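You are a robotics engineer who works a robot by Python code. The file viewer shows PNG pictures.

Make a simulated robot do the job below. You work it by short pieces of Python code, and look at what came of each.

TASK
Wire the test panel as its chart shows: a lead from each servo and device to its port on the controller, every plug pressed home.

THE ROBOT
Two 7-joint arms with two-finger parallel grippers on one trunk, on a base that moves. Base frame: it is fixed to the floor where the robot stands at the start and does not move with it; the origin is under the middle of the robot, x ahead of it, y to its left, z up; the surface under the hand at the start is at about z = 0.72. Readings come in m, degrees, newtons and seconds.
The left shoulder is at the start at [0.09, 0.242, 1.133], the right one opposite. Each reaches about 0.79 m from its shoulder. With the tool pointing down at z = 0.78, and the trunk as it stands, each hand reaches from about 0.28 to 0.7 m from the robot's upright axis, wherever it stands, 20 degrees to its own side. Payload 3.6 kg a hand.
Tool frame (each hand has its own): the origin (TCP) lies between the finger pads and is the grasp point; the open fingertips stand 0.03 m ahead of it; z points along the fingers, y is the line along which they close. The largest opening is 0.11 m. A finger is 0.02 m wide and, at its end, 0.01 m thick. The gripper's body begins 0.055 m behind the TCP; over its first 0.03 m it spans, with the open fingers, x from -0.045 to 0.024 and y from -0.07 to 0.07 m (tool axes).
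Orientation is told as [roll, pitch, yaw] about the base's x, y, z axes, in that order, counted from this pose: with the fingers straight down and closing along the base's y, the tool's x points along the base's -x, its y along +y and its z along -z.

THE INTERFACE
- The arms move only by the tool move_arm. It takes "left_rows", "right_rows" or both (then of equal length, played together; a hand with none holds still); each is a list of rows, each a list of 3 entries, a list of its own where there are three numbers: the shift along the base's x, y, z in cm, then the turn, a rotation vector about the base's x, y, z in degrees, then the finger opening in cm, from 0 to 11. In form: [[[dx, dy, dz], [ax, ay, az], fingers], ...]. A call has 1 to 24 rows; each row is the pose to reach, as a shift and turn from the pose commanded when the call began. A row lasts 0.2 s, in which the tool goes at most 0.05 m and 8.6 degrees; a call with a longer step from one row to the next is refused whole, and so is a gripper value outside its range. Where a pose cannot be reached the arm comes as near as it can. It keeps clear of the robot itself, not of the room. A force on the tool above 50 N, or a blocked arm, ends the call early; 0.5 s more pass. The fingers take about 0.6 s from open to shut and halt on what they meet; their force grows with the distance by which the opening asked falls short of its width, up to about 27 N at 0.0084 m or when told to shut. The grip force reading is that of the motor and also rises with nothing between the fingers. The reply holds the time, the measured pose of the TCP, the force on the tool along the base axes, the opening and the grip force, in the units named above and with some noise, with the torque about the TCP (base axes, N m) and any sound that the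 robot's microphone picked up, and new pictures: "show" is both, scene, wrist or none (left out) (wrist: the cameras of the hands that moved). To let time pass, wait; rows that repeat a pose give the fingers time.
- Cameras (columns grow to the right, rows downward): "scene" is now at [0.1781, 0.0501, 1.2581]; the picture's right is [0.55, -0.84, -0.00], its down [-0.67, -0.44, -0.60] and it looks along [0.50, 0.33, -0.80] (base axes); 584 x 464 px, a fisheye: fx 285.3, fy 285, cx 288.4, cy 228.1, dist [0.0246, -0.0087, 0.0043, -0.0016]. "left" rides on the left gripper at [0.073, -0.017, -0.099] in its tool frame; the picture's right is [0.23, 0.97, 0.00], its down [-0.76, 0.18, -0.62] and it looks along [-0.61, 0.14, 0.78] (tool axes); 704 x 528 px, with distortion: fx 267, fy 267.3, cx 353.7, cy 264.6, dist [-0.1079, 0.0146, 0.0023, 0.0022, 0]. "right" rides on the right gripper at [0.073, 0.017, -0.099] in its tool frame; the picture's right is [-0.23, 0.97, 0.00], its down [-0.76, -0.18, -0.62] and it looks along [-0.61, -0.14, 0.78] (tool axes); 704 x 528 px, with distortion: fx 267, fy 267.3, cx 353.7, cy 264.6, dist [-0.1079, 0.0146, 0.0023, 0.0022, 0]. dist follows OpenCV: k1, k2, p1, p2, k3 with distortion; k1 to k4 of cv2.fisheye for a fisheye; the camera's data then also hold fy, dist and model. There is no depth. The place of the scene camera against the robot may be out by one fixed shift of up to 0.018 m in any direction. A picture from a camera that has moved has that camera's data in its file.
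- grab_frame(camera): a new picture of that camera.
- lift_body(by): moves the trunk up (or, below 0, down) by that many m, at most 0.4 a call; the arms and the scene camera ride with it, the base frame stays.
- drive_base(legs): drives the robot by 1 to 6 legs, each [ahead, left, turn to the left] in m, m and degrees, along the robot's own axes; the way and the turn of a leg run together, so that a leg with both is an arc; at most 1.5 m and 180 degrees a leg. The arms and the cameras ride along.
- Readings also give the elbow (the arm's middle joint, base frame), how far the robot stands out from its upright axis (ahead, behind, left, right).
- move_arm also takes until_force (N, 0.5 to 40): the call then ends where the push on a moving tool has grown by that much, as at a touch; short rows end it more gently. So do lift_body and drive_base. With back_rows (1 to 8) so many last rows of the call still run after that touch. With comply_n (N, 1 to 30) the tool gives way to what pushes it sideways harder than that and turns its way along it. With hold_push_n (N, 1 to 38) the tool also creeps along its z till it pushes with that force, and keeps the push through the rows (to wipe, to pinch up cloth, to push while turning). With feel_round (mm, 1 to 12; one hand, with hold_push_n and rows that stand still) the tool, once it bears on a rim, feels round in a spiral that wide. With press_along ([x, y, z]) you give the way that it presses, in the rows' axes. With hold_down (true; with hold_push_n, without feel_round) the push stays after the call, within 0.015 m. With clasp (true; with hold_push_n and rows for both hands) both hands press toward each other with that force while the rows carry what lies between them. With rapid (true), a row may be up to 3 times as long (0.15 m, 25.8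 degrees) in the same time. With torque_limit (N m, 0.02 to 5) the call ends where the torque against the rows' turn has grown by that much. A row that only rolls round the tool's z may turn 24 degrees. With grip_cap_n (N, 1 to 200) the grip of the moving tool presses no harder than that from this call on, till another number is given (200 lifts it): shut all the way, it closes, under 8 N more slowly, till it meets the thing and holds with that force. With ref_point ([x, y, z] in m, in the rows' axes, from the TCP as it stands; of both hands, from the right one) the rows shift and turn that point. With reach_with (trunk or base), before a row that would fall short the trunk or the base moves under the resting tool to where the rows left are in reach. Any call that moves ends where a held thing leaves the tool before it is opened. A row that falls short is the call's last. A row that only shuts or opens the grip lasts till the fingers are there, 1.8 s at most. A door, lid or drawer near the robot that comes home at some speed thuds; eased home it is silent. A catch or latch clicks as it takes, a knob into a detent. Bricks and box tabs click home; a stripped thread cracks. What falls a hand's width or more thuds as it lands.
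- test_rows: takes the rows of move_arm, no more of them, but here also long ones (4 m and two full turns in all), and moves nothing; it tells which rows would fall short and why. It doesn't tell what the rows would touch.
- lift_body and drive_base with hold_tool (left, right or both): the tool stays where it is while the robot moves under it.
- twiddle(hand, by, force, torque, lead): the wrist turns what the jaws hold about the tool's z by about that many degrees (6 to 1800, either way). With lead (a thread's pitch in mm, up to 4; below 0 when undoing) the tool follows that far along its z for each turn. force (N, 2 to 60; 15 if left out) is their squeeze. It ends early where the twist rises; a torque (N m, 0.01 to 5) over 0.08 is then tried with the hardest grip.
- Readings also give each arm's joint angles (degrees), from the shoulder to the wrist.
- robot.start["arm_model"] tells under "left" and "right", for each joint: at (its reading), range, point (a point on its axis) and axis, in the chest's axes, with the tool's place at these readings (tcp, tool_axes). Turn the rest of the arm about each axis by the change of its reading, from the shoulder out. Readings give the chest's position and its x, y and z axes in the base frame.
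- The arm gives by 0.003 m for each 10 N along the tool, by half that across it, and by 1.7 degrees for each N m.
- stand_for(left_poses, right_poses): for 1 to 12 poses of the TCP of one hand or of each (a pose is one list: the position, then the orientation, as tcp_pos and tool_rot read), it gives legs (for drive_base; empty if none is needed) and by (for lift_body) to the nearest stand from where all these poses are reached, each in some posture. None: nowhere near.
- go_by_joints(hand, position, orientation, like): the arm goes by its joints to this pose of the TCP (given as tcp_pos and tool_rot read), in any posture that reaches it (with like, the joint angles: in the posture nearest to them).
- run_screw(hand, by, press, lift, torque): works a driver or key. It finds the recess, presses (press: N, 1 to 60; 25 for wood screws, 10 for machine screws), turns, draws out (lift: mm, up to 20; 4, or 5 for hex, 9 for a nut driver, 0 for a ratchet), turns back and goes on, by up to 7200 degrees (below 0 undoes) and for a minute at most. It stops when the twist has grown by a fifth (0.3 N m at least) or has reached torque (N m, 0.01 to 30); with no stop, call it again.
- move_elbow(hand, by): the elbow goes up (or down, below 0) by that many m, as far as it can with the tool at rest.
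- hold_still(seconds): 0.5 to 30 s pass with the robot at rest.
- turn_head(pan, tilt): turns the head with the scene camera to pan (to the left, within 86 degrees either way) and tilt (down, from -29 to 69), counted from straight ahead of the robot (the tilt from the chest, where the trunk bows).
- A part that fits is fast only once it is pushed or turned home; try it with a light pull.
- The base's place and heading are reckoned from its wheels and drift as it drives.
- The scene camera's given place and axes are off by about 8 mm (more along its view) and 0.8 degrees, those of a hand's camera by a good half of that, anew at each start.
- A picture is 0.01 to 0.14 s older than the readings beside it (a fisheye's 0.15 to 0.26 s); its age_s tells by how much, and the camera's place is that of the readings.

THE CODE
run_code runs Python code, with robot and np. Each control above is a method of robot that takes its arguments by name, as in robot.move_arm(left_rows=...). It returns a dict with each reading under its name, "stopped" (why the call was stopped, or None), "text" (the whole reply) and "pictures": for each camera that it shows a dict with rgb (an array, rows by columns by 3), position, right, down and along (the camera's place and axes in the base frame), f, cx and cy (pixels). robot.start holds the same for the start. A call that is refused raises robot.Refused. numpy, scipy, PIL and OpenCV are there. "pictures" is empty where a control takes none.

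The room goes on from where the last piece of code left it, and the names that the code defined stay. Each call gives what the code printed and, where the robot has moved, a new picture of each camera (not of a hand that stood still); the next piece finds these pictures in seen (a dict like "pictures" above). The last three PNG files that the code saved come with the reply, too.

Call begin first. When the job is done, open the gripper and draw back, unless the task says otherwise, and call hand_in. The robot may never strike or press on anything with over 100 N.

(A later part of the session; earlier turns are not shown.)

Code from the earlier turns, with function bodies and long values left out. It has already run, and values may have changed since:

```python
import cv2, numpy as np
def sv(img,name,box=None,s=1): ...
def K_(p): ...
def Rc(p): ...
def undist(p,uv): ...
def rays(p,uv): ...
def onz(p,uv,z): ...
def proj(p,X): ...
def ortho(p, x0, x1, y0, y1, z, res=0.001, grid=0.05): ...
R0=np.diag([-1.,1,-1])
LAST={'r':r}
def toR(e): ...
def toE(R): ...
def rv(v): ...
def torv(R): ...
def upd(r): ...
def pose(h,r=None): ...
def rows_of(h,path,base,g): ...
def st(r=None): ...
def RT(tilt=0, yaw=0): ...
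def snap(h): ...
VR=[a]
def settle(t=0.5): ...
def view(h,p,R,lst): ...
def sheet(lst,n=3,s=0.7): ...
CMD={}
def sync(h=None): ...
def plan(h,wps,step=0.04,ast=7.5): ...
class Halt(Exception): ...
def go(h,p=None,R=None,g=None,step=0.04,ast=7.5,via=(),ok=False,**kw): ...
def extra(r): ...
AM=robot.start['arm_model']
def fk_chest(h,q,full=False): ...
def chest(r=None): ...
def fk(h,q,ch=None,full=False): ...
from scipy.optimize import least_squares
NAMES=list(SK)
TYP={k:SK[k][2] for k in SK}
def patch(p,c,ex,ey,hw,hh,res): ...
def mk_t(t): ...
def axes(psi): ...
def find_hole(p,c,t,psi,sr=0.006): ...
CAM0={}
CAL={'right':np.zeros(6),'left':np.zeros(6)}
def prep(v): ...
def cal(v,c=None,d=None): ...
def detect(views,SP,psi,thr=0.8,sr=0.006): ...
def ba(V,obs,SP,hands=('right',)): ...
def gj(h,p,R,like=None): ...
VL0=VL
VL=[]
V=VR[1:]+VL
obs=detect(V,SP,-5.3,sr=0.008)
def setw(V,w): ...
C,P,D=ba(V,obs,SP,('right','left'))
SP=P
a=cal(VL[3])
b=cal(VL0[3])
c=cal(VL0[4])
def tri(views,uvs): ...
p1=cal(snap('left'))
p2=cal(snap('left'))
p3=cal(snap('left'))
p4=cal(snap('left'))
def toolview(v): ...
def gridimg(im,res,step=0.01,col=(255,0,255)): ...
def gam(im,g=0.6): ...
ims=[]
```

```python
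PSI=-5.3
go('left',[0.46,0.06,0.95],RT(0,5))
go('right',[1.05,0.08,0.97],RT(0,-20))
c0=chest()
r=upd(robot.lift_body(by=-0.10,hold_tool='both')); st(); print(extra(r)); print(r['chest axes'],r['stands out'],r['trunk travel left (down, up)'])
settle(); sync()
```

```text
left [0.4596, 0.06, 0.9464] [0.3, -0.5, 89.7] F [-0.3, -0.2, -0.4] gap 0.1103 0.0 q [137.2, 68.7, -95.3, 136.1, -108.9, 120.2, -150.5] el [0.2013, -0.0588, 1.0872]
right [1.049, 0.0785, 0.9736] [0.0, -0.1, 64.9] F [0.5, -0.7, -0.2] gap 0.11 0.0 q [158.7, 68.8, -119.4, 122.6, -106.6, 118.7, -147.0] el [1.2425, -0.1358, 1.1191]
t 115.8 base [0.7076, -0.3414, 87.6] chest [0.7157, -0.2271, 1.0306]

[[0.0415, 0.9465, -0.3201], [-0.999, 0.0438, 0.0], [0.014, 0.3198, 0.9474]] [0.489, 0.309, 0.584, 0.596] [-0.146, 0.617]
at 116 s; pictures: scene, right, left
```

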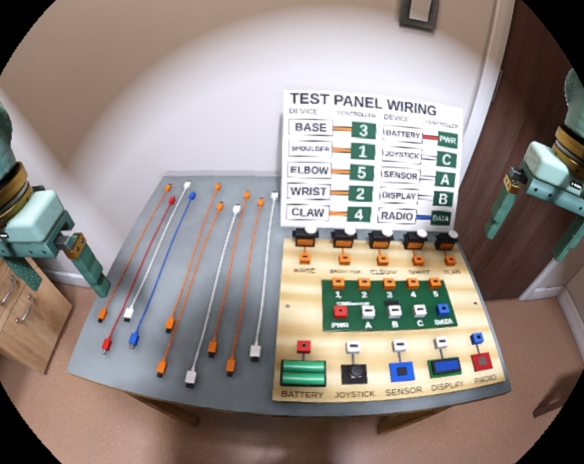

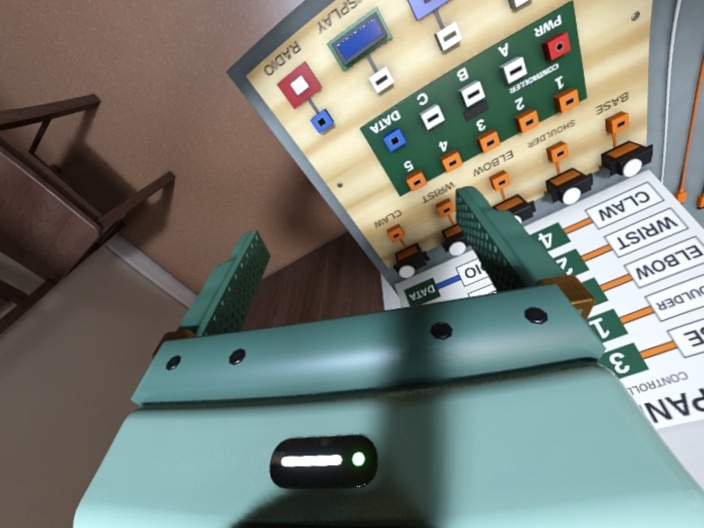

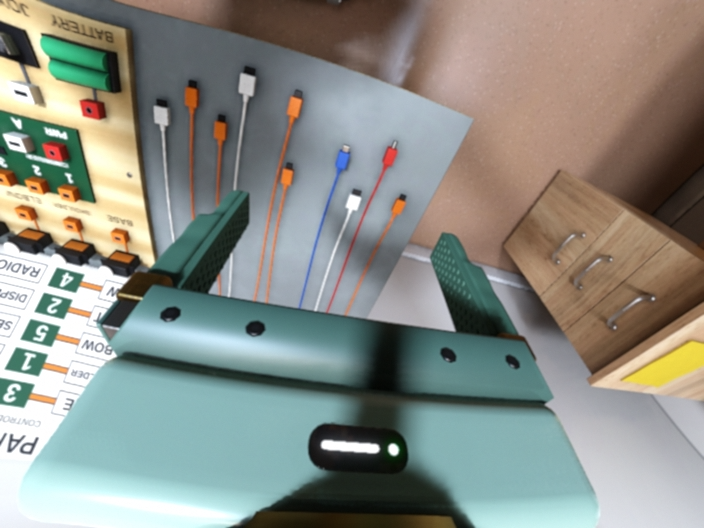

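```python
RNG=np.array(AM['left']['range'])
def ik(h,p,R,q0,ch=None,it=60,center=0.0):
    c,Cc=ch or chest(); p=Cc.T@(np.array(p)-c); R=Cc.T@R; q=np.array(q0,float)
    mid=RNG.mean(1); half=(RNG[:,1]-RNG[:,0])/2
    for k in range(it):
        pp,T,pts,ax=fk_chest(h,q,True)
        e=np.r_[p-pp,0.3*np.radians(torv(R@T.T))]
        J=np.vstack([np.cross(ax,pp-pts).T,0.3*ax.T])
        Ji=J.T@np.linalg.inv(J@J.T+1e-4*np.eye(6))
        dq=np.degrees(Ji@e)
        if center and k<it-6:
            g=np.exp(-(q-RNG[:,0])/12)-np.exp(-(RNG[:,1]-q)/12)
            n=np.linalg.svd(J)[2][-1]; dq+=n*np.clip(center*(n@g),-3,3)
        m=abs(dq).max()
        if m>15: dq*=15/m
        q=q+dq
        if not center and m<0.01: break
    pp,T,pts,ax=fk_chest(h,q,True)
    return q,np.linalg.norm(p-pp)+0.3*np.linalg.norm(np.radians(torv(R@T.T))),Cc@pts[3]+c
def margin(q): return np.minimum(q-RNG[:,0],RNG[:,1]-q).min()
FL=rv([0,0,180])
def rob(tilt,flip): 
    R=rv([0,-tilt,0])@R0
    return R@FL if flip else R
b=LAST['r']['robot x, y, heading']; Rb=rv([0,0,b[2]]); c,Cc=chest()
CHR=(Rb.T@(c-[b[0],b[1],0]),Rb.T@Cc); print(CHR)
def scan(h,tilt,flip,z,aheads,lats,q0):
    s=1 if h=='left' else -1
    print(h,tilt,flip,'cols: own side',lats)
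    for a in aheads:
        row=[]
        for l in lats:
            q,e,el=ik(h,[a,s*l,z],rob(tilt,flip),q0,CHR,it=35,center=30)
            j=np.minimum(q-RNG[:,0],RNG[:,1]-q).argmin()+1
            row.append('   --    ' if e>0.002 else '%4d(%d)%.2f'%(margin(q),j,el[2]))
        print('%.2f'%a,' '.join(row))
lats=[-0.2,-0.1,0,0.1,0.2,0.3,0.4]
scan('left',44,False,0.75,[0.6,0.7,0.75,0.8,0.85],lats,[100,20,-100,70,-120,80,-130])
scan('right',-44,True,0.75,[0.25,0.3,0.35,0.4,0.45,0.5],lats,[100,20,-100,70,-100,110,20])
scan('right',46,True,0.78,[0.45,0.5,0.55,0.6,0.65,0.7,0.75],lats,[100,20,-100,90,-120,80,60])
```

```text
(array([ 0.1153, -0.0027,  1.0307]), array([[ 0.9472,  0.0019,  0.3207],
       [-0.0018,  1.    , -0.0007],
       [-0.3207,  0.    ,  0.9472]]))
left 44 False cols: own side [-0.2, -0.1, 0, 0.1, 0.2, 0.3, 0.4]
0.60   -6(2)0.98   10(2)1.04   10(5)1.07    0(5)1.08   -6(5)1.05   -4(5)0.99   10(5)0.99
0.70    --        7(2)0.99   17(5)1.03   12(5)1.04    8(5)1.03   12(5)1.00   27(5)1.00
0.75    --        --       21(2)1.00   19(5)1.02   18(5)1.01   23(5)1.00   25(7)1.00
0.80    --        --        8(2)0.96   29(5)0.99   30(5)0.99   29(7)0.99    0(7)0.99
0.85    --        --        --        --        8(7)0.96  -17(7)0.95    --    
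right -44 True cols: own side [-0.2, -0.1, 0, 0.1, 0.2, 0.3, 0.4]
0.25   -1(2)0.90   17(2)0.89   29(4)0.90   16(4)0.91    9(4)0.95   10(4)0.98   17(4)1.01
0.30   -2(2)0.92   17(2)0.91   36(2)0.91   25(4)0.93   19(4)0.96   19(4)0.98   27(4)1.00
0.35   -6(2)0.93   16(2)0.92   34(2)0.93   36(4)0.94   30(4)0.97   30(4)0.99   34(6)1.00
0.40    --       13(2)0.94   32(2)0.94   48(3)0.96   42(4)0.98   39(3)0.99   33(6)1.01
0.45    --        6(2)0.95   27(2)0.96   44(2)0.97   41(3)0.98   37(6)1.00   31(6)1.01
0.50    --        --       19(2)0.96   37(2)0.98   37(6)0.99   32(6)1.00   28(6)1.01
right 46 True cols: own side [-0.2, -0.1, 0, 0.1, 0.2, 0.3, 0.4]
0.45   -9(2)1.03    2(2)1.09    7(5)1.13   -4(5)1.16  -26(5)1.13  -24(5)0.98   -2(5)0.99
0.50   -7(2)1.03    5(2)1.08    8(5)1.13   -3(5)1.14  -19(5)1.10  -17(5)0.98   -1(5)1.01
0.55   -6(2)1.01    8(2)1.07    9(5)1.11   -1(5)1.12  -12(5)1.08  -10(5)0.99    4(5)1.01
0.60   -6(2)1.00    9(2)1.06   11(5)1.09    2(5)1.10   -5(5)1.07   -3(5)1.01   10(5)1.00
0.65  -12(2)0.98    9(2)1.03   14(5)1.07    6(5)1.08    0(5)1.06    3(5)1.01   16(5)1.00
0.70    --        7(2)1.01   17(5)1.05   12(5)1.06    8(5)1.04   11(5)1.01   24(5)1.00
0.75    --       -3(2)0.97   21(2)1.02   19(5)1.03   17(5)1.03   21(5)1.01   35(5)0.99
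at 116 s; pictures: none, as the robot has not moved
```

```python
rng=np.random.default_rng(0)
def enum(h,p,R,n=25):
    out=[]
    for i in range(n):
        q0=np.r_[rng.uniform(0,120),rng.uniform(0,70),rng.uniform(-120,0),rng.uniform(60,120),rng.uniform(-150,150,3)]
        q,e,el=ik(h,p,R,q0,CHR,it=25)
        q=(q+180)%360-180
        q,e,el=ik(h,p,R,q,CHR,it=45,center=30)
        if e<0.002 and margin(q)>5 and not any(abs(q-o[0]).max()<15 for o in out): out.append((q,el))
    for q,el in out: print('  ',np.round(q),round(margin(q)),el)
print('insert R'); enum('right',[0.58,-0.1,0.78],rob(46,True))
print('insert R2'); enum('right',[0.58,0.05,0.78],rob(46,True))
print('pick L'); enum('left',[0.76,0.1,0.75],rob(44,False))
print('pick R'); enum('right',[0.36,-0.1,0.75],rob(-44,True))
```

```text
insert R
   [ 45.  12. -40. 118. 137. 117.   2.] 26 [ 0.2904 -0.2911  0.7574]
   [  44.   11.  -39.  118.   35. -117. -101.] 26 [ 0.288  -0.2875  0.7554]
   [  85.   32.  -86.  118.   56. -106.  -61.] 26 [ 0.3913 -0.3847  0.9152]
   [ 101.   31. -104.  118.   59.  -97.  -52.] 26 [ 0.4129 -0.3794  0.9814]
   [  56.   22.  -54.  118.   45. -117.  -84.] 26 [ 0.329  -0.3411  0.7997]
insert R2
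   [  78.    3.  -79.   97.   54. -118.  -60.] 26 [ 0.4061 -0.2341  0.8708]
   [ 60.  -4. -60.  97. 133. 120.  18.] 19 [ 0.3492 -0.2006  0.8018]
   [  61.   -3.  -61.   97.   36. -121.  -79.] 20 [ 0.3508 -0.2017  0.8031]
   [  97.    4.  -99.   97.   65. -107.  -47.] 27 [ 0.4393 -0.2358  0.9578]
   [ 123.   -7. -126.   97. -151.   80.   99.] 13 [ 0.4343 -0.182   1.0849]
pick L
   [ 69.   7. -42.  68.  33. -81.  61.] 30 [0.3876 0.2547 0.8411]
   [ 92.  17. -87.  68.  54. -68.  84.] 40 [0.4277 0.3031 0.9359]
   [ 82.  15. -70.  68.  47. -74.  76.] 38 [0.414  0.2947 0.8953]
   [ 108.   14. -119.   68. -143.   53. -111.] 21 [0.4436 0.2862 1.0094]
pick R
   [  87.   29.  -90.  105. -107.  118.   38.] 39 [ 0.4    -0.3723  0.921 ]
   [ 101.   27. -107.  105.  -90.  101.   40.] 39 [ 0.4193 -0.3644  0.9794]
   [  92.   29.  -95.  105.  152. -112.  -68.] 12 [ 0.4066 -0.3716  0.9388]
at 116 s; pictures: none, as the robot has not moved
```

```python
lats=[-0.15,-0.1,0,0.1,0.2,0.3,0.4]
scan('left',44,False,0.75,[0.6,0.7,0.75,0.8,0.85],lats,[92,17,-87,68,54,-68,84])
scan('right',-44,True,0.75,[0.25,0.3,0.35,0.4,0.45,0.5],lats,[80,20,-80,100,140,-112,-68])
scan('right',46,True,0.78,[0.45,0.5,0.55,0.6,0.65,0.7,0.75],lats,[97,10,-99,97,65,-107,-47])
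```

```text
left 44 False cols: own side [-0.15, -0.1, 0, 0.1, 0.2, 0.3, 0.4]
0.60    8(2)0.91   18(2)0.90   36(2)0.89   32(4)0.90   26(4)0.93   27(4)0.96   34(4)0.98
0.70   -5(2)0.95   10(2)0.93   30(2)0.92   47(2)0.92   51(4)0.93   52(4)0.95   59(4)0.96
0.75    --        --       24(2)0.93   41(2)0.93   55(2)0.93   63(3)0.94   62(3)0.96
0.80    --        --        9(2)0.95   32(2)0.94   46(2)0.94   55(4)0.94   44(4)0.95
0.85    --        --        --        --       17(4)0.95    9(4)0.95    --    
right -44 True cols: own side [-0.15, -0.1, 0, 0.1, 0.2, 0.3, 0.4]
0.25    8(2)0.87   17(2)0.87   25(5)0.88   16(4)0.90    9(4)0.94   10(4)0.98   17(4)1.00
0.30    8(2)0.88   17(2)0.88   19(5)0.89   19(5)0.92   17(5)0.96   15(5)0.98   14(5)1.00
0.35    5(2)0.89   16(2)0.89   14(5)0.90   13(5)0.93   12(5)0.97   11(5)0.99   11(5)1.01
0.40    0(2)0.91   12(5)0.90    9(5)0.91    8(5)0.94    7(5)0.97    7(5)1.00    7(5)1.01
0.45    --        5(2)0.92    5(5)0.92    3(5)0.94    2(5)0.97    2(5)1.00    3(5)1.01
0.50    --        --        1(5)0.93   -1(5)0.95   -2(5)0.97   -2(5)0.99   -1(5)1.00
right 46 True cols: own side [-0.15, -0.1, 0, 0.1, 0.2, 0.3, 0.4]
0.45    5(2)0.92   13(2)0.95   17(4)0.98    3(4)0.95   -5(4)0.94   -4(4)0.99    4(4)1.03
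0.50    8(2)0.91   16(2)0.93   24(4)0.95   11(4)0.94    3(4)0.95    4(4)0.99   12(4)1.02
0.55    8(2)0.92   18(2)0.92   33(4)0.94   20(4)0.94   13(4)0.96   13(4)0.99   21(4)1.01
0.60    7(2)0.93   17(2)0.93   35(2)0.94   30(4)0.95   24(4)0.96   24(4)0.98   31(4)1.00
0.65    4(2)0.94   15(2)0.94   34(2)0.94   41(4)0.95   35(4)0.96   36(4)0.98   42(4)0.99
0.70   -4(2)0.96   10(2)0.95   30(2)0.95   47(2)0.95   48(4)0.97   48(4)0.98   50(3)0.99
0.75    --       -3(2)0.96   24(2)0.95   42(2)0.96   54(3)0.97   53(3)0.98   41(7)0.99
at 116 s; pictures: none, as the robot has not moved
```

```python
go('left',[0.55,0.30,0.90],RT(20,5)); settle(); p1=cal(snap('left'))
go('left',[0.48,0.36,0.84],RT(35,5)); settle(); p2=cal(snap('left')); st()
sv(np.hstack([p1['rgb'],p2['rgb']]),'a',None,1.4)
sv(np.vstack([ortho(x,0.34,0.82,0.30,0.58,0.729,0.0004,0.02) for x in (p1,p2)]),'b')
```

```text
left [0.4794, 0.3588, 0.8409] [0.0, -34.7, 89.8] F [0.3, 0.0, 0.0] gap 0.1103 0.0 q [111.0, 47.0, -98.0, 95.1, -139.1, 74.2, -141.8] el [0.2775, 0.0449, 1.0304]
right [1.0488, 0.078, 0.9718] [0.0, 0.0, 64.9] F [0.7, -0.4, 1.1] gap 0.11 0.1 q [158.7, 68.7, -119.5, 122.6, -106.6, 118.7, -147.0] el [1.2425, -0.1358, 1.1191]
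t 120.2 base [0.7076, -0.3414, 87.6] chest [0.7151, -0.2263, 1.0306]
at 120 s; pictures: scene, left, a.png, b.png
```

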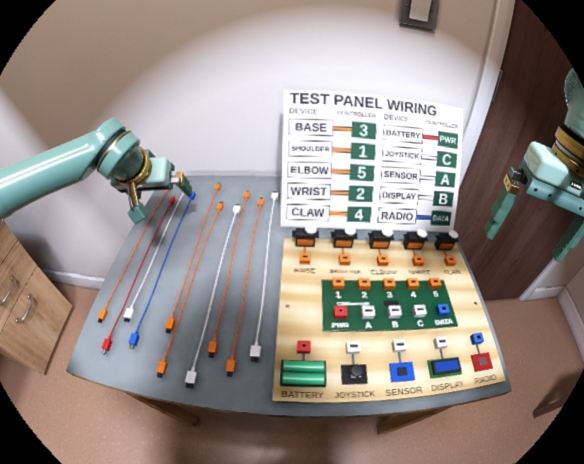

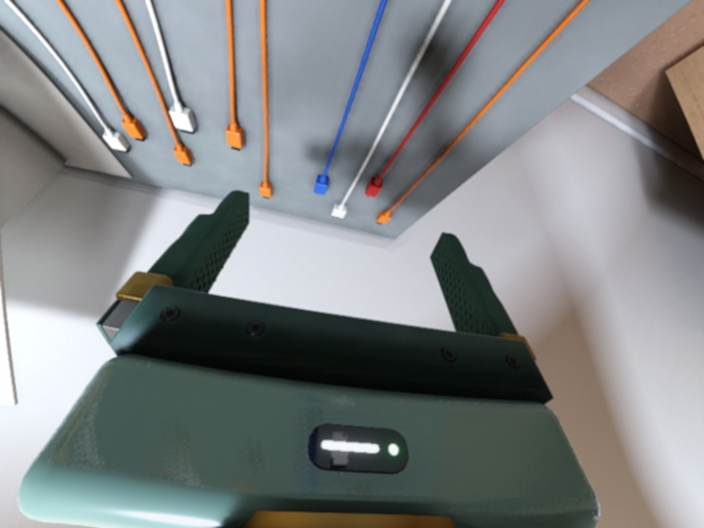

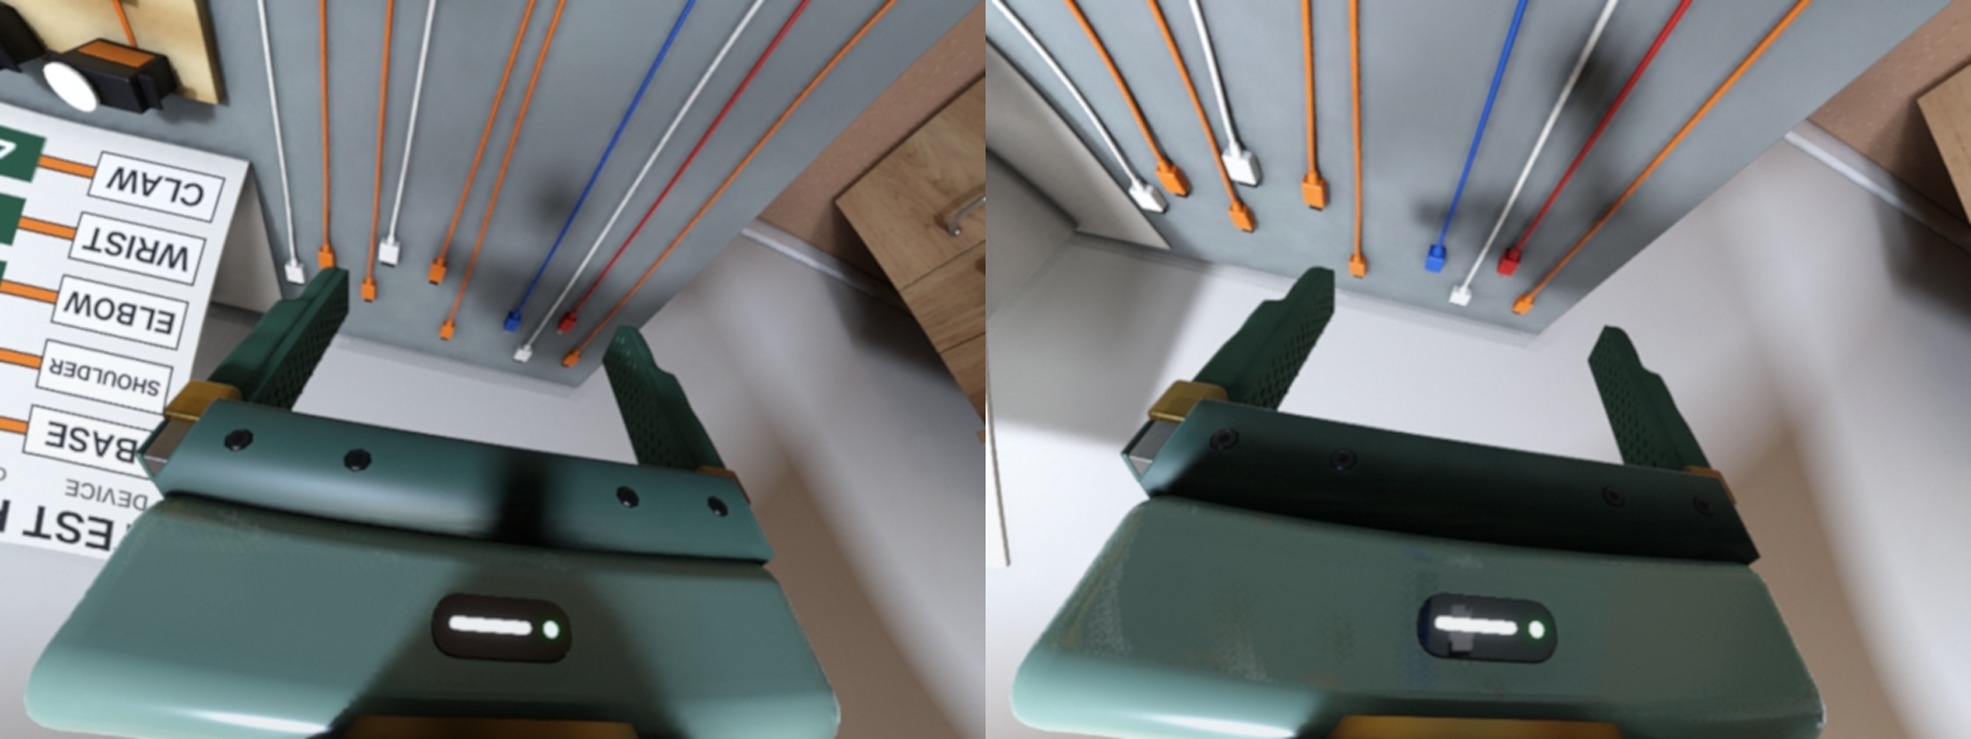

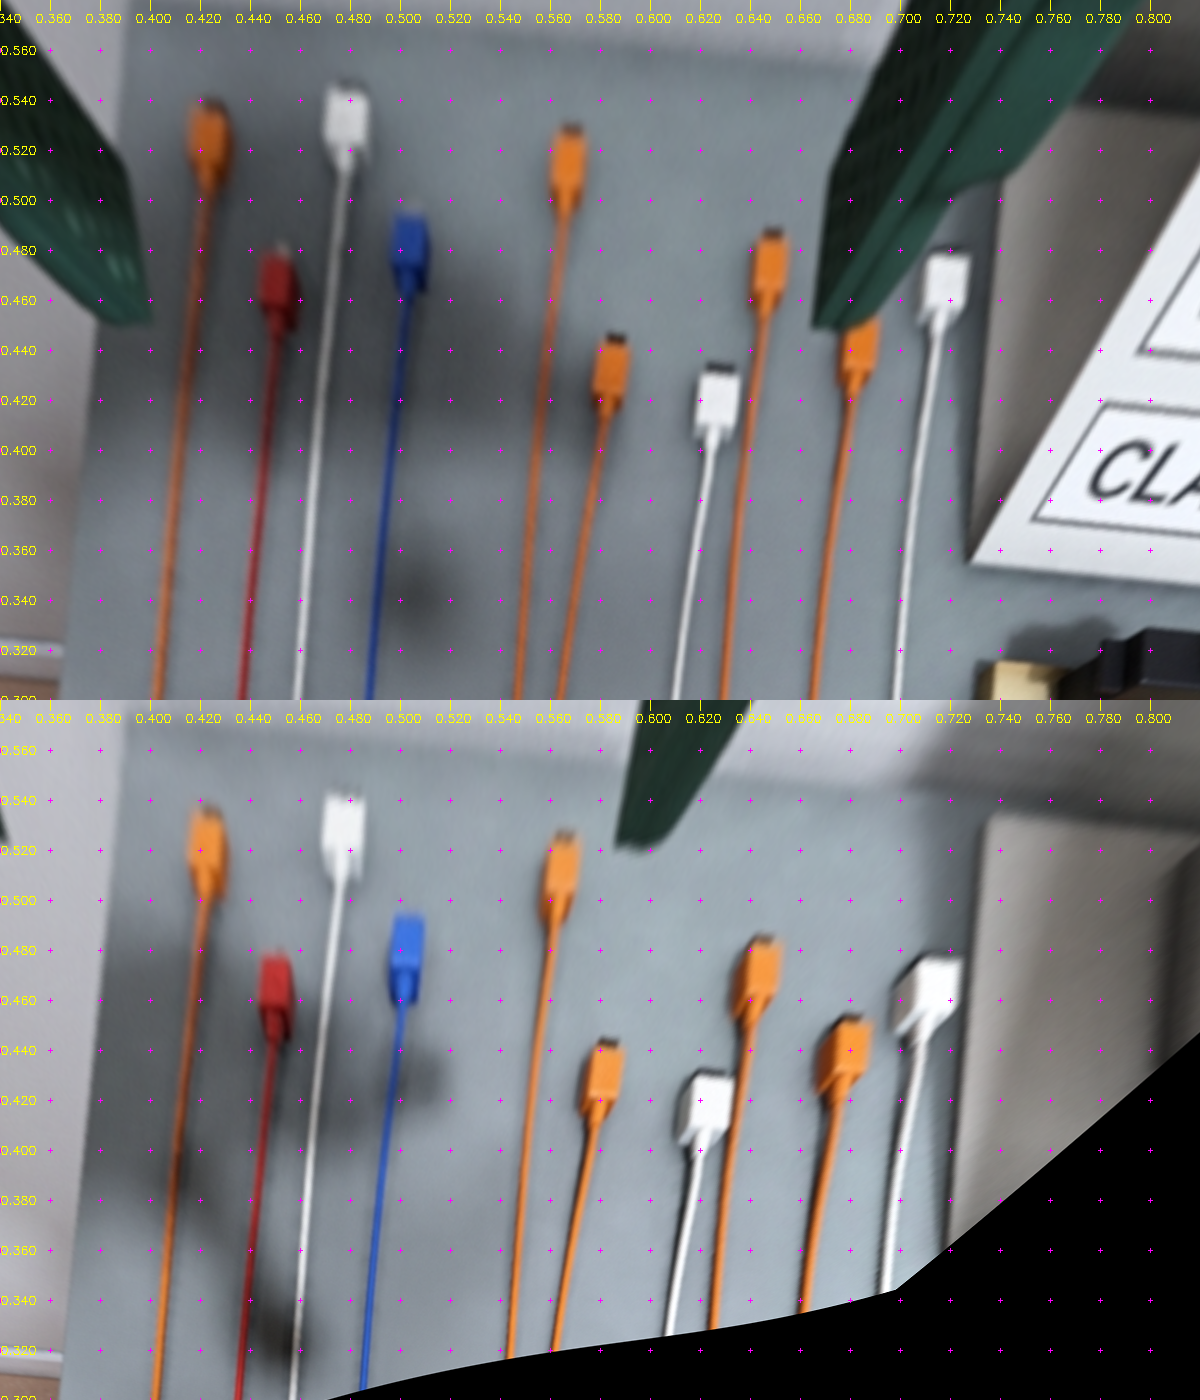

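```python
go('left',[0.66,0.15,0.93],rv([-35,0,0])@RT(0,90),via=[([0.55,0.2,0.93],RT(0,30))]); settle(); s=snap('scene'); st()
p,T=pose('left')
print(T.T@(s['position']-p))
ims=[gridimg(patch(s,p+T@[0.02,y,-0.09],T[:,0],-T[:,2],0.13,0.16,0.0004),0.0004,0.02) for y in (-0.017,)]
sv(np.hstack(ims),'a')
def scan2(h,tilt,flip,z,aheads,lats,q0,yaw,ch):
    s=1 if h=='left' else -1
    print(h,tilt,flip,'yaw inward',yaw,'cols: own side',lats)
    for a in aheads:
        row=[]
        for l in lats:
            q,e,el=ik(h,[a,s*l,z],rv([0,0,-s*yaw])@rob(tilt,flip),q0,ch,it=35,center=30)
            j=np.minimum(q-RNG[:,0],RNG[:,1]-q).argmin()+1
            row.append('   --    ' if e>0.002 else '%4d(%d)%.2f'%(margin(q),j,el[2]))
        print('%.2f'%a,' '.join(row))
CH0=(np.array([0.0714,0,1.1372]),np.array(robot.start['chest axes']).T)
for ch in (CHR,CH0):
  for yaw in (0,20):
    scan2('right',45,True,0.78,[0.5,0.6,0.7],[-0.1,-0.05,0,0.1,0.2,0.3],[110,10,-110,90,-140,80,80],yaw,ch)
```

```text
left [0.6596, 0.1515, 0.9296] [35.1, 3.2, 176.1] F [0.8, 0.8, 0.1] gap 0.1103 0.1 q [115.7, 19.0, -89.8, 80.0, -103.1, 137.6, -77.1] el [0.4125, 0.1052, 1.0655]
right [1.0488, 0.078, 0.9717] [0.0, 0.0, 64.9] F [0.1, 0.1, 0.2] gap 0.11 0.1 q [158.4, 68.7, -119.5, 122.6, -106.6, 118.4, -146.9] el [1.2423, -0.1341, 1.1242]
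t 124.4 base [0.7076, -0.3414, 87.6] chest [0.7141, -0.227, 1.0324]
[ 0.09    0.3184 -0.0548]
right 45 True yaw inward 0 cols: own side [-0.1, -0.05, 0, 0.1, 0.2, 0.3]
0.50    6(2)1.08   11(2)1.10    9(5)1.12   -2(5)1.14  -17(5)1.09  -15(5)0.99
0.60   10(2)1.05   14(5)1.08   12(5)1.09    3(5)1.10   -4(5)1.07   -1(5)1.01
0.70    7(2)1.01   16(2)1.03   18(5)1.04   13(5)1.06   10(5)1.04   13(5)1.02
right 45 True yaw inward 20 cols: own side [-0.1, -0.05, 0, 0.1, 0.2, 0.3]
0.50    7(5)1.10    3(5)1.12   -2(5)1.12  -15(5)1.07  -11(5)0.96    4(5)1.00
0.60   13(5)1.06    9(5)1.07    5(5)1.08    0(5)1.04    4(5)0.99   19(5)1.00
0.70   16(2)1.01   21(5)1.02   19(5)1.03   17(5)1.02   22(5)1.00   39(5)1.00
right 45 True yaw inward 0 cols: own side [-0.1, -0.05, 0, 0.1, 0.2, 0.3]
0.50    4(2)1.10    3(5)1.12    0(5)1.14  -12(5)1.16  -26(5)1.14  -24(5)1.03
0.60    6(2)1.07    9(5)1.09    6(5)1.11   -3(5)1.12  -11(5)1.10   -9(5)1.03
0.70    --        4(2)1.03   16(2)1.05   12(5)1.08    8(5)1.08   12(5)1.06
right 45 True yaw inward 20 cols: own side [-0.1, -0.05, 0, 0.1, 0.2, 0.3]
0.50    0(5)1.12   -6(5)1.13  -13(5)1.14  -24(5)1.06  -18(5)1.00   -5(5)1.04
0.60    8(5)1.08    3(5)1.09   -1(5)1.09   -7(5)1.05    0(5)1.00   15(5)1.04
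0.70    --       15(2)1.03   21(5)1.05   18(5)1.05   27(5)1.05    4(3)1.11
at 124 s; pictures: scene, left, a.png
```

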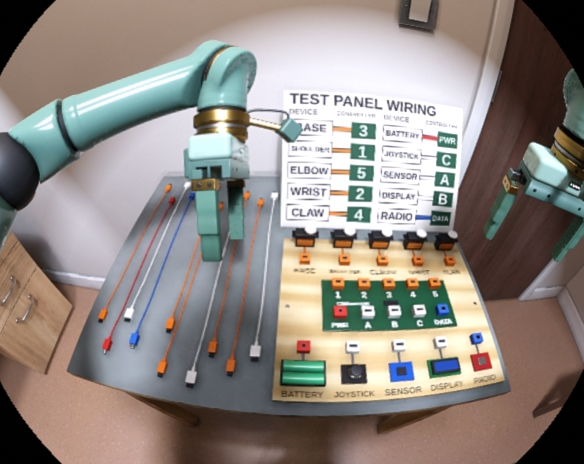

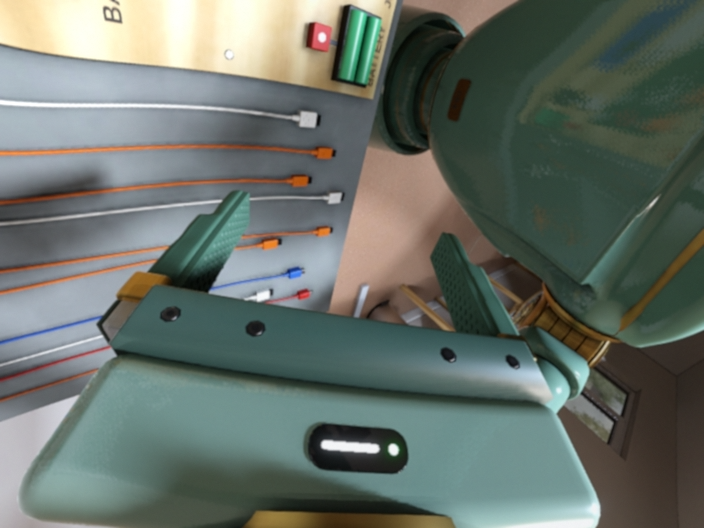

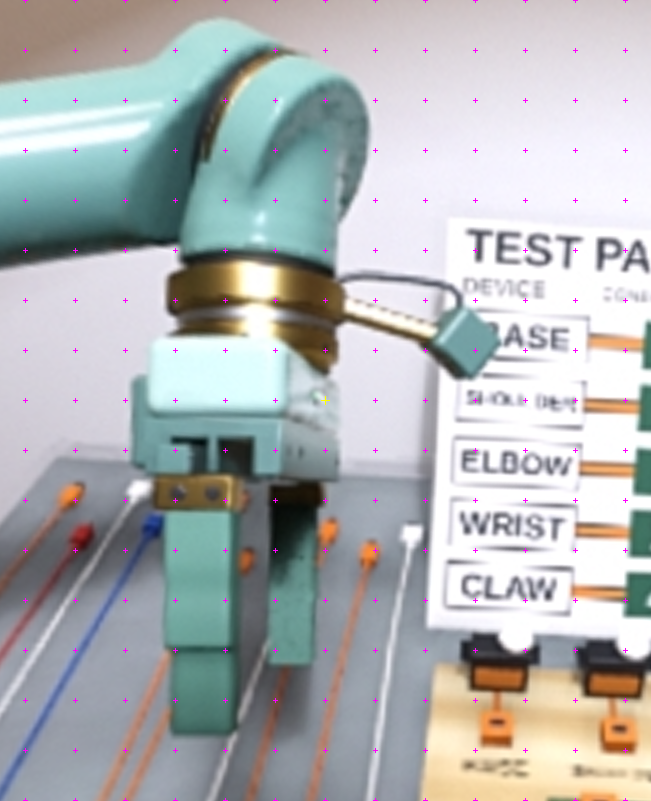

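```python
AP=48.; ZT=0.7205; TH=0.009
sa,ca=np.sin(np.radians(AP)),np.cos(np.radians(AP))
FZ,FX=0.029,0.0095
LOW=FZ*ca+FX*sa            # lowest finger corner below the TCP
UF=FZ*sa+FX*ca+0.002       # housing front face ahead of the TCP
def pick_pose(c,ang,hover=0.0):
    # c: housing centre xy ; ang: direction of the tip (deg, base frame)
    u=np.array([np.cos(np.radians(ang)),np.sin(np.radians(ang)),0]); w=np.array([0,0,1.])
    z=sa*u-ca*w; x=-ca*u-sa*w; R=np.c_[x,np.cross(z,x),z]
    p=np.array([c[0],c[1],ZT+LOW+0.0006+hover])+u*(0.010-UF)
    return p,R
def chest_at(b):
    Rb=rv([0,0,b[2]]); return Rb@CHR[0]+[b[0],b[1],0],Rb@CHR[1]
QL=[108,14,-119,68,-143,53,-111]; QR=[101,27,-107,105,-90,101,40]; QI=[110,10,-110,80,-140,70,80]
def marg(h,p,R,q0,b):
    q,e,el=ik(h,p,R,q0,chest_at(b),it=30,center=30)
    return (margin(q) if e<0.002 else -99),np.round(q)
far=pick_pose((0.583,0.43),84); near=pick_pose((0.527,0.036),-96)
for b in [(0.50,-0.32,84.7),(0.55,-0.32,84.7),(0.60,-0.32,84.7),(0.55,-0.35,84.7),(0.55,-0.32,95),(0.60,-0.32,95),(0.65,-0.32,100)]:
    print(b,marg('left',*far,QL,b),marg('right',*near,QR,b))
print(LOW,UF)
```

```text
(0.5, -0.32, 84.7) (np.float64(17.191463801952665), array([ 108.,   -3., -123.,   62., -147.,   58., -100.])) (np.float64(31.817356321704942), array([  95.,    9., -100.,   85.,  -91.,  109.,   39.]))
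(0.55, -0.32, 84.7) (np.float64(13.81470722322959), array([ 111.,    5., -126.,   72., -150.,   57.,  -95.])) (np.float64(23.153643007452207), array([ 93.,   0., -98.,  77., -92., 109.,  40.]))
(0.6, -0.32, 84.7) (np.float64(10.008483637717177), array([ 113.,   13., -127.,   80., -154.,   55.,  -93.])) (np.float64(13.811508488664941), array([ 91.,  -9., -96.,  67., -94., 112.,  39.]))
(0.55, -0.35, 84.7) (np.float64(18.00001870279155), array([ 108.,    4., -122.,   62., -146.,   53., -103.])) (np.float64(20.36009929256944), array([ 94.,  -3., -99.,  68., -93., 114.,  32.]))
(0.55, -0.32, 95) (np.float64(11.768339722212414), array([ 103.,  -11., -117.,   51., -144.,   53., -112.])) (np.float64(39.80123024314151), array([ 93.,  17., -97.,  92., -89., 101.,  50.]))
(0.6, -0.32, 95) (np.float64(17.63750008131359), array([ 107.,   -3., -120.,   62., -146.,   51., -106.])) (np.float64(30.85340866703736), array([ 92.,   8., -96.,  84., -89., 101.,  50.]))
(0.65, -0.32, 100) (np.float64(19.285394436368165), array([ 105.,   -3., -118.,   60., -145.,   47., -112.])) (np.float64(29.742005258147643), array([ 91.,   7., -95.,  81., -88.,  99.,  54.]))
0.026464663426442138 0.029907940699253587
at 124 s; pictures: none, as the robot has not moved
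```

```python
def base(): return np.array(LAST['r']['robot x, y, heading'])
def drive_to(x,y,hd,**kw):
    b=base(); d=rv([0,0,-b[2]])@[x-b[0],y-b[1],0]; legs=[]
    if np.hypot(d[0],d[1])>0.004: legs.append([float(d[0]),float(d[1]),0])
    if abs(hd-b[2])>0.7: legs.append([0,0,float(hd-b[2])])
    if legs:
        r=upd(robot.drive_base(legs=legs,**kw)); print('drive',r['robot x, y, heading'],extra(r))
        settle(); sync()
        if r['stopped']: raise Halt('drive')
        return r
go('left',[0.50,0.15,0.95],RT(15,5))
go('right',[0.95,0.12,0.97],RT(0,-100))
go('right',[0.90,0.10,0.97],RT(0,-180))
drive_to(0.60,-0.34,93); st()
```

```text
drive [0.605, -0.3395, 92.8] 
left [0.3446, 0.1316, 0.9505] [0.0, -14.8, 95.3] F [1.1, 0.3, 1.0] gap 0.1103 0.1 q [133.8, 57.9, -96.1, 127.3, -119.1, 108.7, -143.5] el [0.0963, -0.0588, 1.1045]
right [0.7497, 0.1178, 0.9694] [0.0, -0.1, -89.9] F [0.1, -0.5, 0.0] gap 0.11 0.1 q [133.4, 45.0, -92.1, 120.2, -105.6, 116.1, 39.9] el [1.0272, 0.0366, 1.1269]
t 134.9 base [0.605, -0.3395, 92.8] chest [0.5975, -0.2247, 1.0311]
at 135 s; pictures: scene, right, left
```

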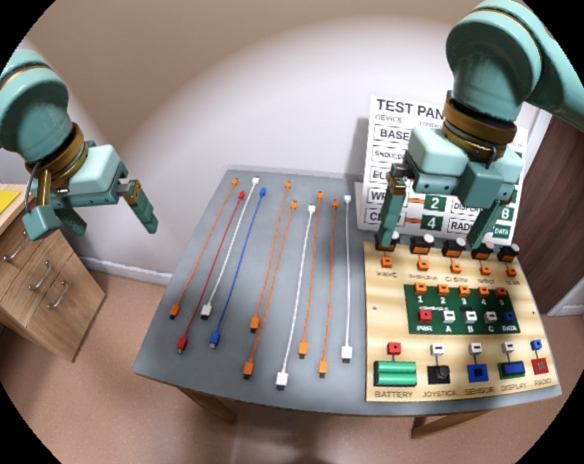

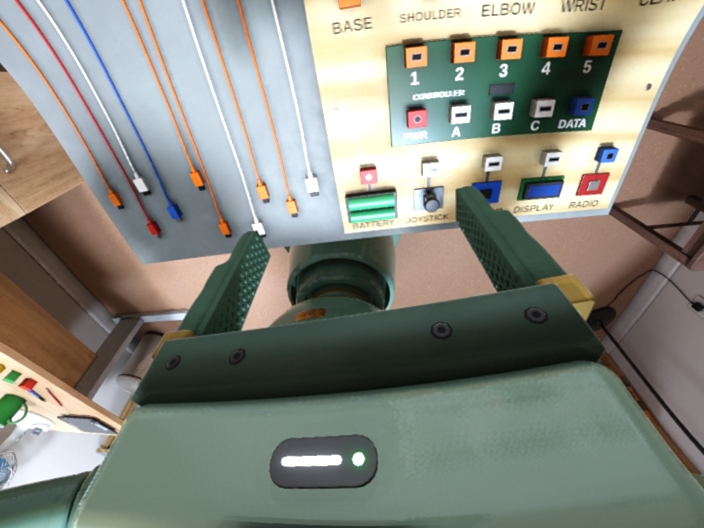

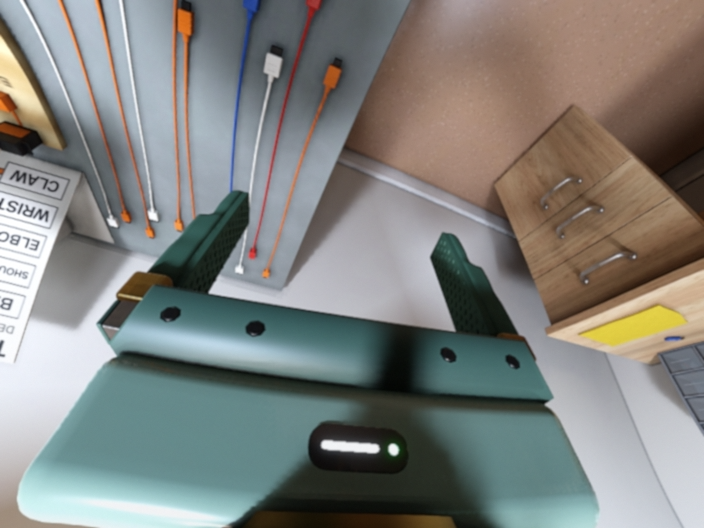

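```python
MC=SP['3'].copy()
W=np.zeros(4)   # dx,dy,dz,dyaw of map -> odometry
def m2o(X,w=None):
    w=W if w is None else w
    return (np.array(X)-MC)@rv([0,0,w[3]]).T+MC+w[:3]
def o2m(X,w=None):
    w=W if w is None else w
    return (np.array(X)-MC-w[:3])@rv([0,0,w[3]])+MC
PSI0=np.degrees(np.arctan2(*(SP['5']+SP['DATA']+SP['CLAW']+SP['RADIO']-SP['1']-SP['PWR']-SP['BASE']-SP['BATTERY'])[[1,0]])); print(PSI0)
USED=set()
def localize(v,sr=0.012,thr=0.8,set_=True,quiet=False):
    global W
    w=W.copy()
    for s in (sr,0.003):
        ob=[]
        for k in NAMES:
            if k in USED: continue
            f=find_hole(v,m2o(SP[k],w),TYP[k],PSI0+w[3],s)
            if f and f[1]>thr: ob.append((k,f[0]))
        if not ob: print('no holes'); return None
        X=np.array([SP[k] for k,_ in ob]); U=np.array([u for _,u in ob]); w0=w.copy()
        f=lambda x: np.r_[((proj(v,m2o(X,w0+x*[.001,.001,.001,1]))-U)/0.25).ravel(),(w0[2]*1000+x[2])/1.0,x[3]/1.0]
        o=least_squares(f,np.zeros(4),loss='soft_l1'); o=least_squares(f,o.x,loss='cauchy',f_scale=2); w=w0+o.x*[.001,.001,.001,1]
    e=np.linalg.norm(proj(v,m2o(X,w))-U,axis=1)
    if not quiet: print('loc',w*[1000,1000,1000,1],'n',len(ob),'err',np.round(e,1))
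    if set_: W=w
    return w
def look(h,t=0.5):
    if t: settle(t)
    return cal(snap(h))
localize(look('right'))
PW={'o':0.013,'w':0.016,'r':0.013,'b':0.013}; TW={'o':(0.008,0.004,0.007),'w':(0.0118,0.0035,0.007),'r':(0.005,0.005,0.009),'b':(0.007,0.006,0.007)}
def boxpts(u0,u1,a,b,a1=None,b1=None):
    a1=a if a1 is None else a1; b1=b if b1 is None else b1
    return np.array([[u0,s*a/2,t*b/2] for s in(-1,1) for t in(-1,1)]+[[u1,s*a1/2,t*b1/2] for s in(-1,1) for t in(-1,1)])
def plug_parts(t):
    # plug frame: x along tip, y width, z thickness ; origin housing centre
    return [boxpts(-0.01,0.01,PW[t],TH),boxpts(-0.017,-0.01,0.0035,0.0035,0.005,0.005),boxpts(0.01,0.01+TW[t][2],TW[t][0],TW[t][1])]
EDG=[(0,1),(2,3),(4,5),(6,7),(0,2),(1,3),(4,6),(5,7),(0,4),(1,5),(2,6),(3,7)]
def crop(v,X,half=40,S=8,g=0.8):
    uv=proj(v,X); M=np.array([[S,0,(half-uv[0])*S],[0,S,(half-uv[1])*S]],float)
    return gam(cv2.warpAffine(v['rgb'],M,(2*half*S,2*half*S),flags=cv2.INTER_CUBIC),g),M
def overlay(v,c,Rp,t,half=36,S=7,both=False):
    im,M=crop(v,c,half,S); raw=im.copy()
    for P in plug_parts(t)[::2]:
        uv=proj(v,P@Rp.T+c)@M[:,:2].T+M[:,2]
        for i,j in EDG: cv2.line(im,tuple(np.int32(uv[i]*16)),tuple(np.int32(uv[j]*16)),(0,255,0),1,cv2.LINE_AA,4)
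    return np.vstack([raw,im]) if both else im
def colmap(im,t):
    f=im.astype(np.float32); r,g,b=f[...,0],f[...,1],f[...,2]
    if t in'or': m=r-b
    elif t=='b': m=b-r
    else: m=f.min(2)
    return m
def fit_table(views,c,ang,t,show='a',zs=0.7):
    S=4; half=34; data=[]
    X0=np.array([c[0],c[1],ZT+TH/2])
    parts=plug_parts(t)[:2]+[boxpts(-0.03,-0.017,0.0026,0.0026)]
    for v in views:
        im,M=crop(v,X0,half,S,1.0); data.append((v,M,colmap(im,t)))
    def rend(v,M,X,a):
        im=np.zeros((2*half*S,2*half*S),np.uint8); Rp=rv([0,0,a])
        for P in parts:
            uv=proj(v,P@Rp.T+X)@M[:,:2].T+M[:,2]
            cv2.fillConvexPoly(im,cv2.convexHull(np.int32(uv*256)),255,cv2.LINE_AA,8)
        return im
    def score(X,a,wts):
        s=0
        for (v,M,cm),wt in zip(data,wts):
            m=cv2.GaussianBlur(rend(v,M,X,a).astype(np.float32),(0,0),S*0.9)[wt]; d=cm[wt]
            s+=np.corrcoef(m,d)[0,1]
        return s/len(data)
    def wts(X,a,k): return [cv2.dilate(rend(v,M,X,a),np.ones((k,k),np.uint8))>0 for v,M,cm in data]
    from scipy.optimize import minimize
    best=(-9,None)
    for dx in np.arange(-8,9,2):
        for dy in np.arange(-9,10,3):
            X=X0+[dx/1000,dy/1000,0]; s=score(X,ang,wts(X,ang,25))
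            if s>best[0]: best=(s,X)
    X1=best[1]; x=np.zeros(4)
    for it in range(2):
        wt=wts(X1+x[:3]/1000,ang+x[3]*3,25)
        f=lambda x:-score(X1+x[:3]/1000,ang+x[3]*3,wt)+0.001*(x[2]/zs)**2
        o=minimize(f,x,method='Nelder-Mead',options=dict(initial_simplex=np.vstack([x,x+np.eye(4)]),xatol=0.03,fatol=1e-5)); x=o.x
    X=X1+x[:3]/1000; a=ang+x[3]*3
    print('plug',X,'ang %.1f'%a,'score %.3f'%-o.fun)
    if show: sv(np.hstack([overlay(v,X,rv([0,0,a]),t,both=True) for v in views]),show)
    return X,a
def tilted(R,d): return R@rv([0,d,0])
c=m2o([0.583,0.43,0])[:2]; ang=84+W[3]
p,R=pick_pose(c,ang,0.07); u=np.array([np.cos(np.radians(ang)),np.sin(np.radians(ang)),0])
R1=rv(np.cross(u,[0,0,1])*-20)@R; print(R[:,2],R1[:,2])
go('left',p-u*0.02+[0,0,0.01],R1,g=6); v1=look('left'); st()
go('left',p-[0,0,0.035],R); v2=look('left'); st()
X,a=fit_table([v1,v2],c,ang,'o')
```

```text
-5.5055854425281066
loc [ 0.5453 -0.4195  0.7262  0.0824] n 14 err [0.1 0.1 0.  0.2 0.2 0.2 0.1 0.  0.1 0.1 0.6 0.  0.1 0.2]
[ 0.0766  0.7392 -0.6691] [ 0.0484  0.467  -0.8829]
left [0.5749, 0.3891, 0.8267] [0.1, -27.7, 83.9] F [0.6, -0.5, 0.2] gap 0.0595 0.0 q [109.0, 0.7, -97.7, 54.4, -128.2, 76.7, -151.2] el [0.3625, 0.0938, 1.0257]
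right [0.751, 0.1171, 0.9683] [0.0, -0.2, -89.9] F [-0.5, -0.4, -0.1] gap 0.11 0.1 q [133.4, 45.0, -92.1, 120.1, -105.6, 116.1, 39.9] el [1.0272, 0.0366, 1.1269]
t 138.5 base [0.605, -0.3395, 92.8] chest [0.5968, -0.2233, 1.0301]
left [0.5765, 0.4101, 0.7806] [-0.4, -48.0, 84.7] F [0.0, -0.2, 0.1] gap 0.0595 0.0 q [102.7, 3.7, -104.4, 63.0, -152.8, 59.3, -120.7] el [0.3499, 0.0926, 0.9833]
right [0.7509, 0.1171, 0.9683] [0.0, -0.2, -89.9] F [-0.6, -0.9, -0.6] gap 0.11 0.2 q [133.4, 45.0, -92.1, 120.1, -105.6, 116.1, 39.9] el [1.027, 0.0392, 1.1283]
t 140.1 base [0.605, -0.3395, 92.8] chest [0.5968, -0.2233, 1.0301]
plug [0.5831 0.4343 0.7239] ang 81.5 score 0.826
at 140 s; pictures: scene, left, a.png
```

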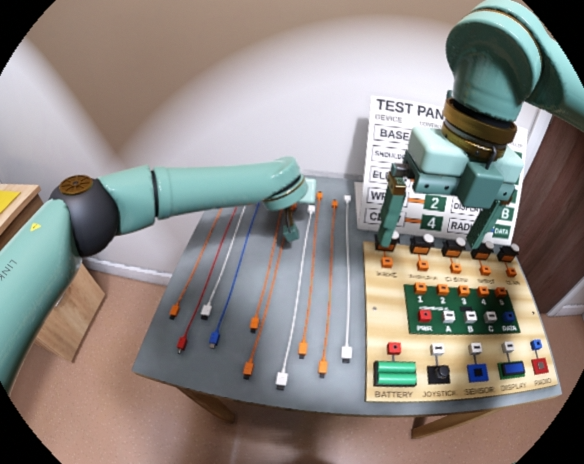

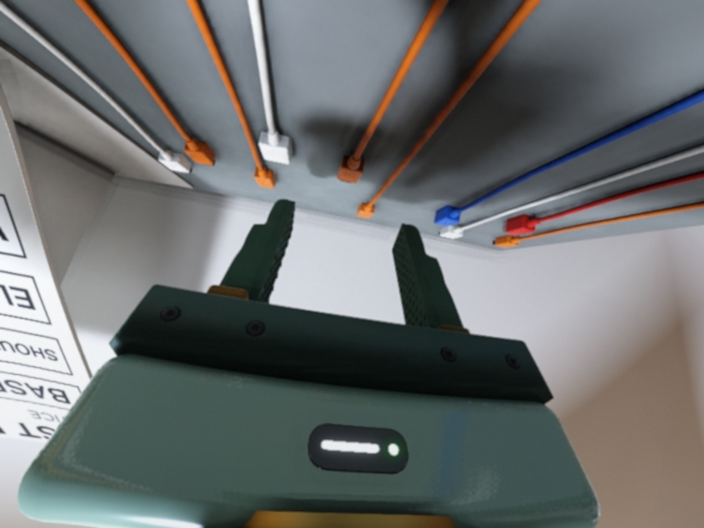

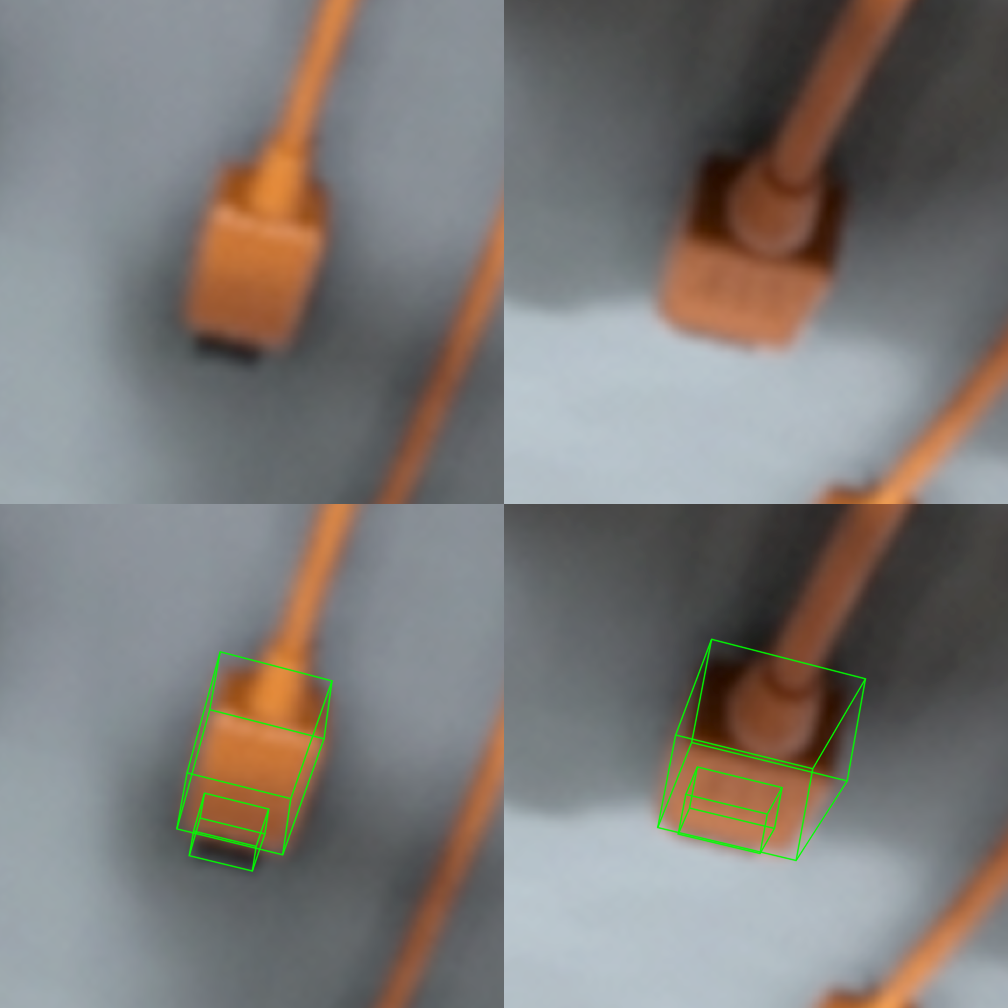

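```python
TH=0.008; PW={'o':0.0122,'w':0.0155,'r':0.0122,'b':0.0122}
def plug_parts(t):
    return [boxpts(-0.01,0.01,PW[t],TH),boxpts(-0.017,-0.01,0.0036,0.0036,0.0055,0.0055),boxpts(0.01,0.01+TW[t][2],TW[t][0],TW[t][1])]
def colmap(im,t):
    f=im.astype(np.float32); r,g,b=f[...,0],f[...,1],f[...,2]; s=r+g+b+40
    if t in'or': m=np.clip((r-b)/s,-0.02,0.22)
    elif t=='b': m=np.clip((b-r)/s,0.04,0.28)
    else: m=f.min(2)
    return m
X,a=fit_table([v1,v2],c,ang,'o')
def fine(h,p,R,n=3,tol=0.0004,atol=0.3,g=None,step=0.02,**kw):
    p=np.array(p,float)
    for i in range(n):
        pp,RR=pose(h); d=p-pp; da=torv(R@RR.T)
        if i and np.linalg.norm(d)<tol and np.linalg.norm(da)<atol: break
        go(h,CMD[h][0]+d,rv(da)@CMD[h][1],g=g,step=step,**kw); settle()
    pp,RR=pose(h); print('fine',h,i,np.round((pp-p)*1000,1),np.round(torv(RR@R.T),1))
p,R=pick_pose(X[:2],a,0.014)
fine('left',p,R,g=2.2)
v3=look('left',0); X,a=fit_table([v1,v2,v3],X[:2],a,'o'); st()
```

```text
plug [0.5833 0.435  0.7236] ang 81.2 score 0.874
fine left 2 [-0.2 -1.1  2. ] [-0.2 -0.2  0.3]
plug [0.5836 0.4351 0.7237] ang 81.2 score 0.864
left [0.58, 0.4143, 0.7636] [-0.3, -47.8, 81.8] F [-0.1, 0.7, 0.0] gap 0.0224 0.0 q [101.9, 2.3, -107.3, 59.1, -148.9, 52.7, -120.7] el [0.3557, 0.0919, 0.9805]
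right [0.7509, 0.1171, 0.9684] [0.0, -0.2, -89.9] F [0.7, 0.5, 0.4] gap 0.11 0.2 q [133.3, 45.0, -92.2, 120.1, -105.6, 116.0, 39.9] el [1.0278, 0.0335, 1.126]
t 144.2 base [0.605, -0.3395, 92.8] chest [0.5968, -0.2236, 1.0307]
at 144 s; pictures: scene, left, a.png
```

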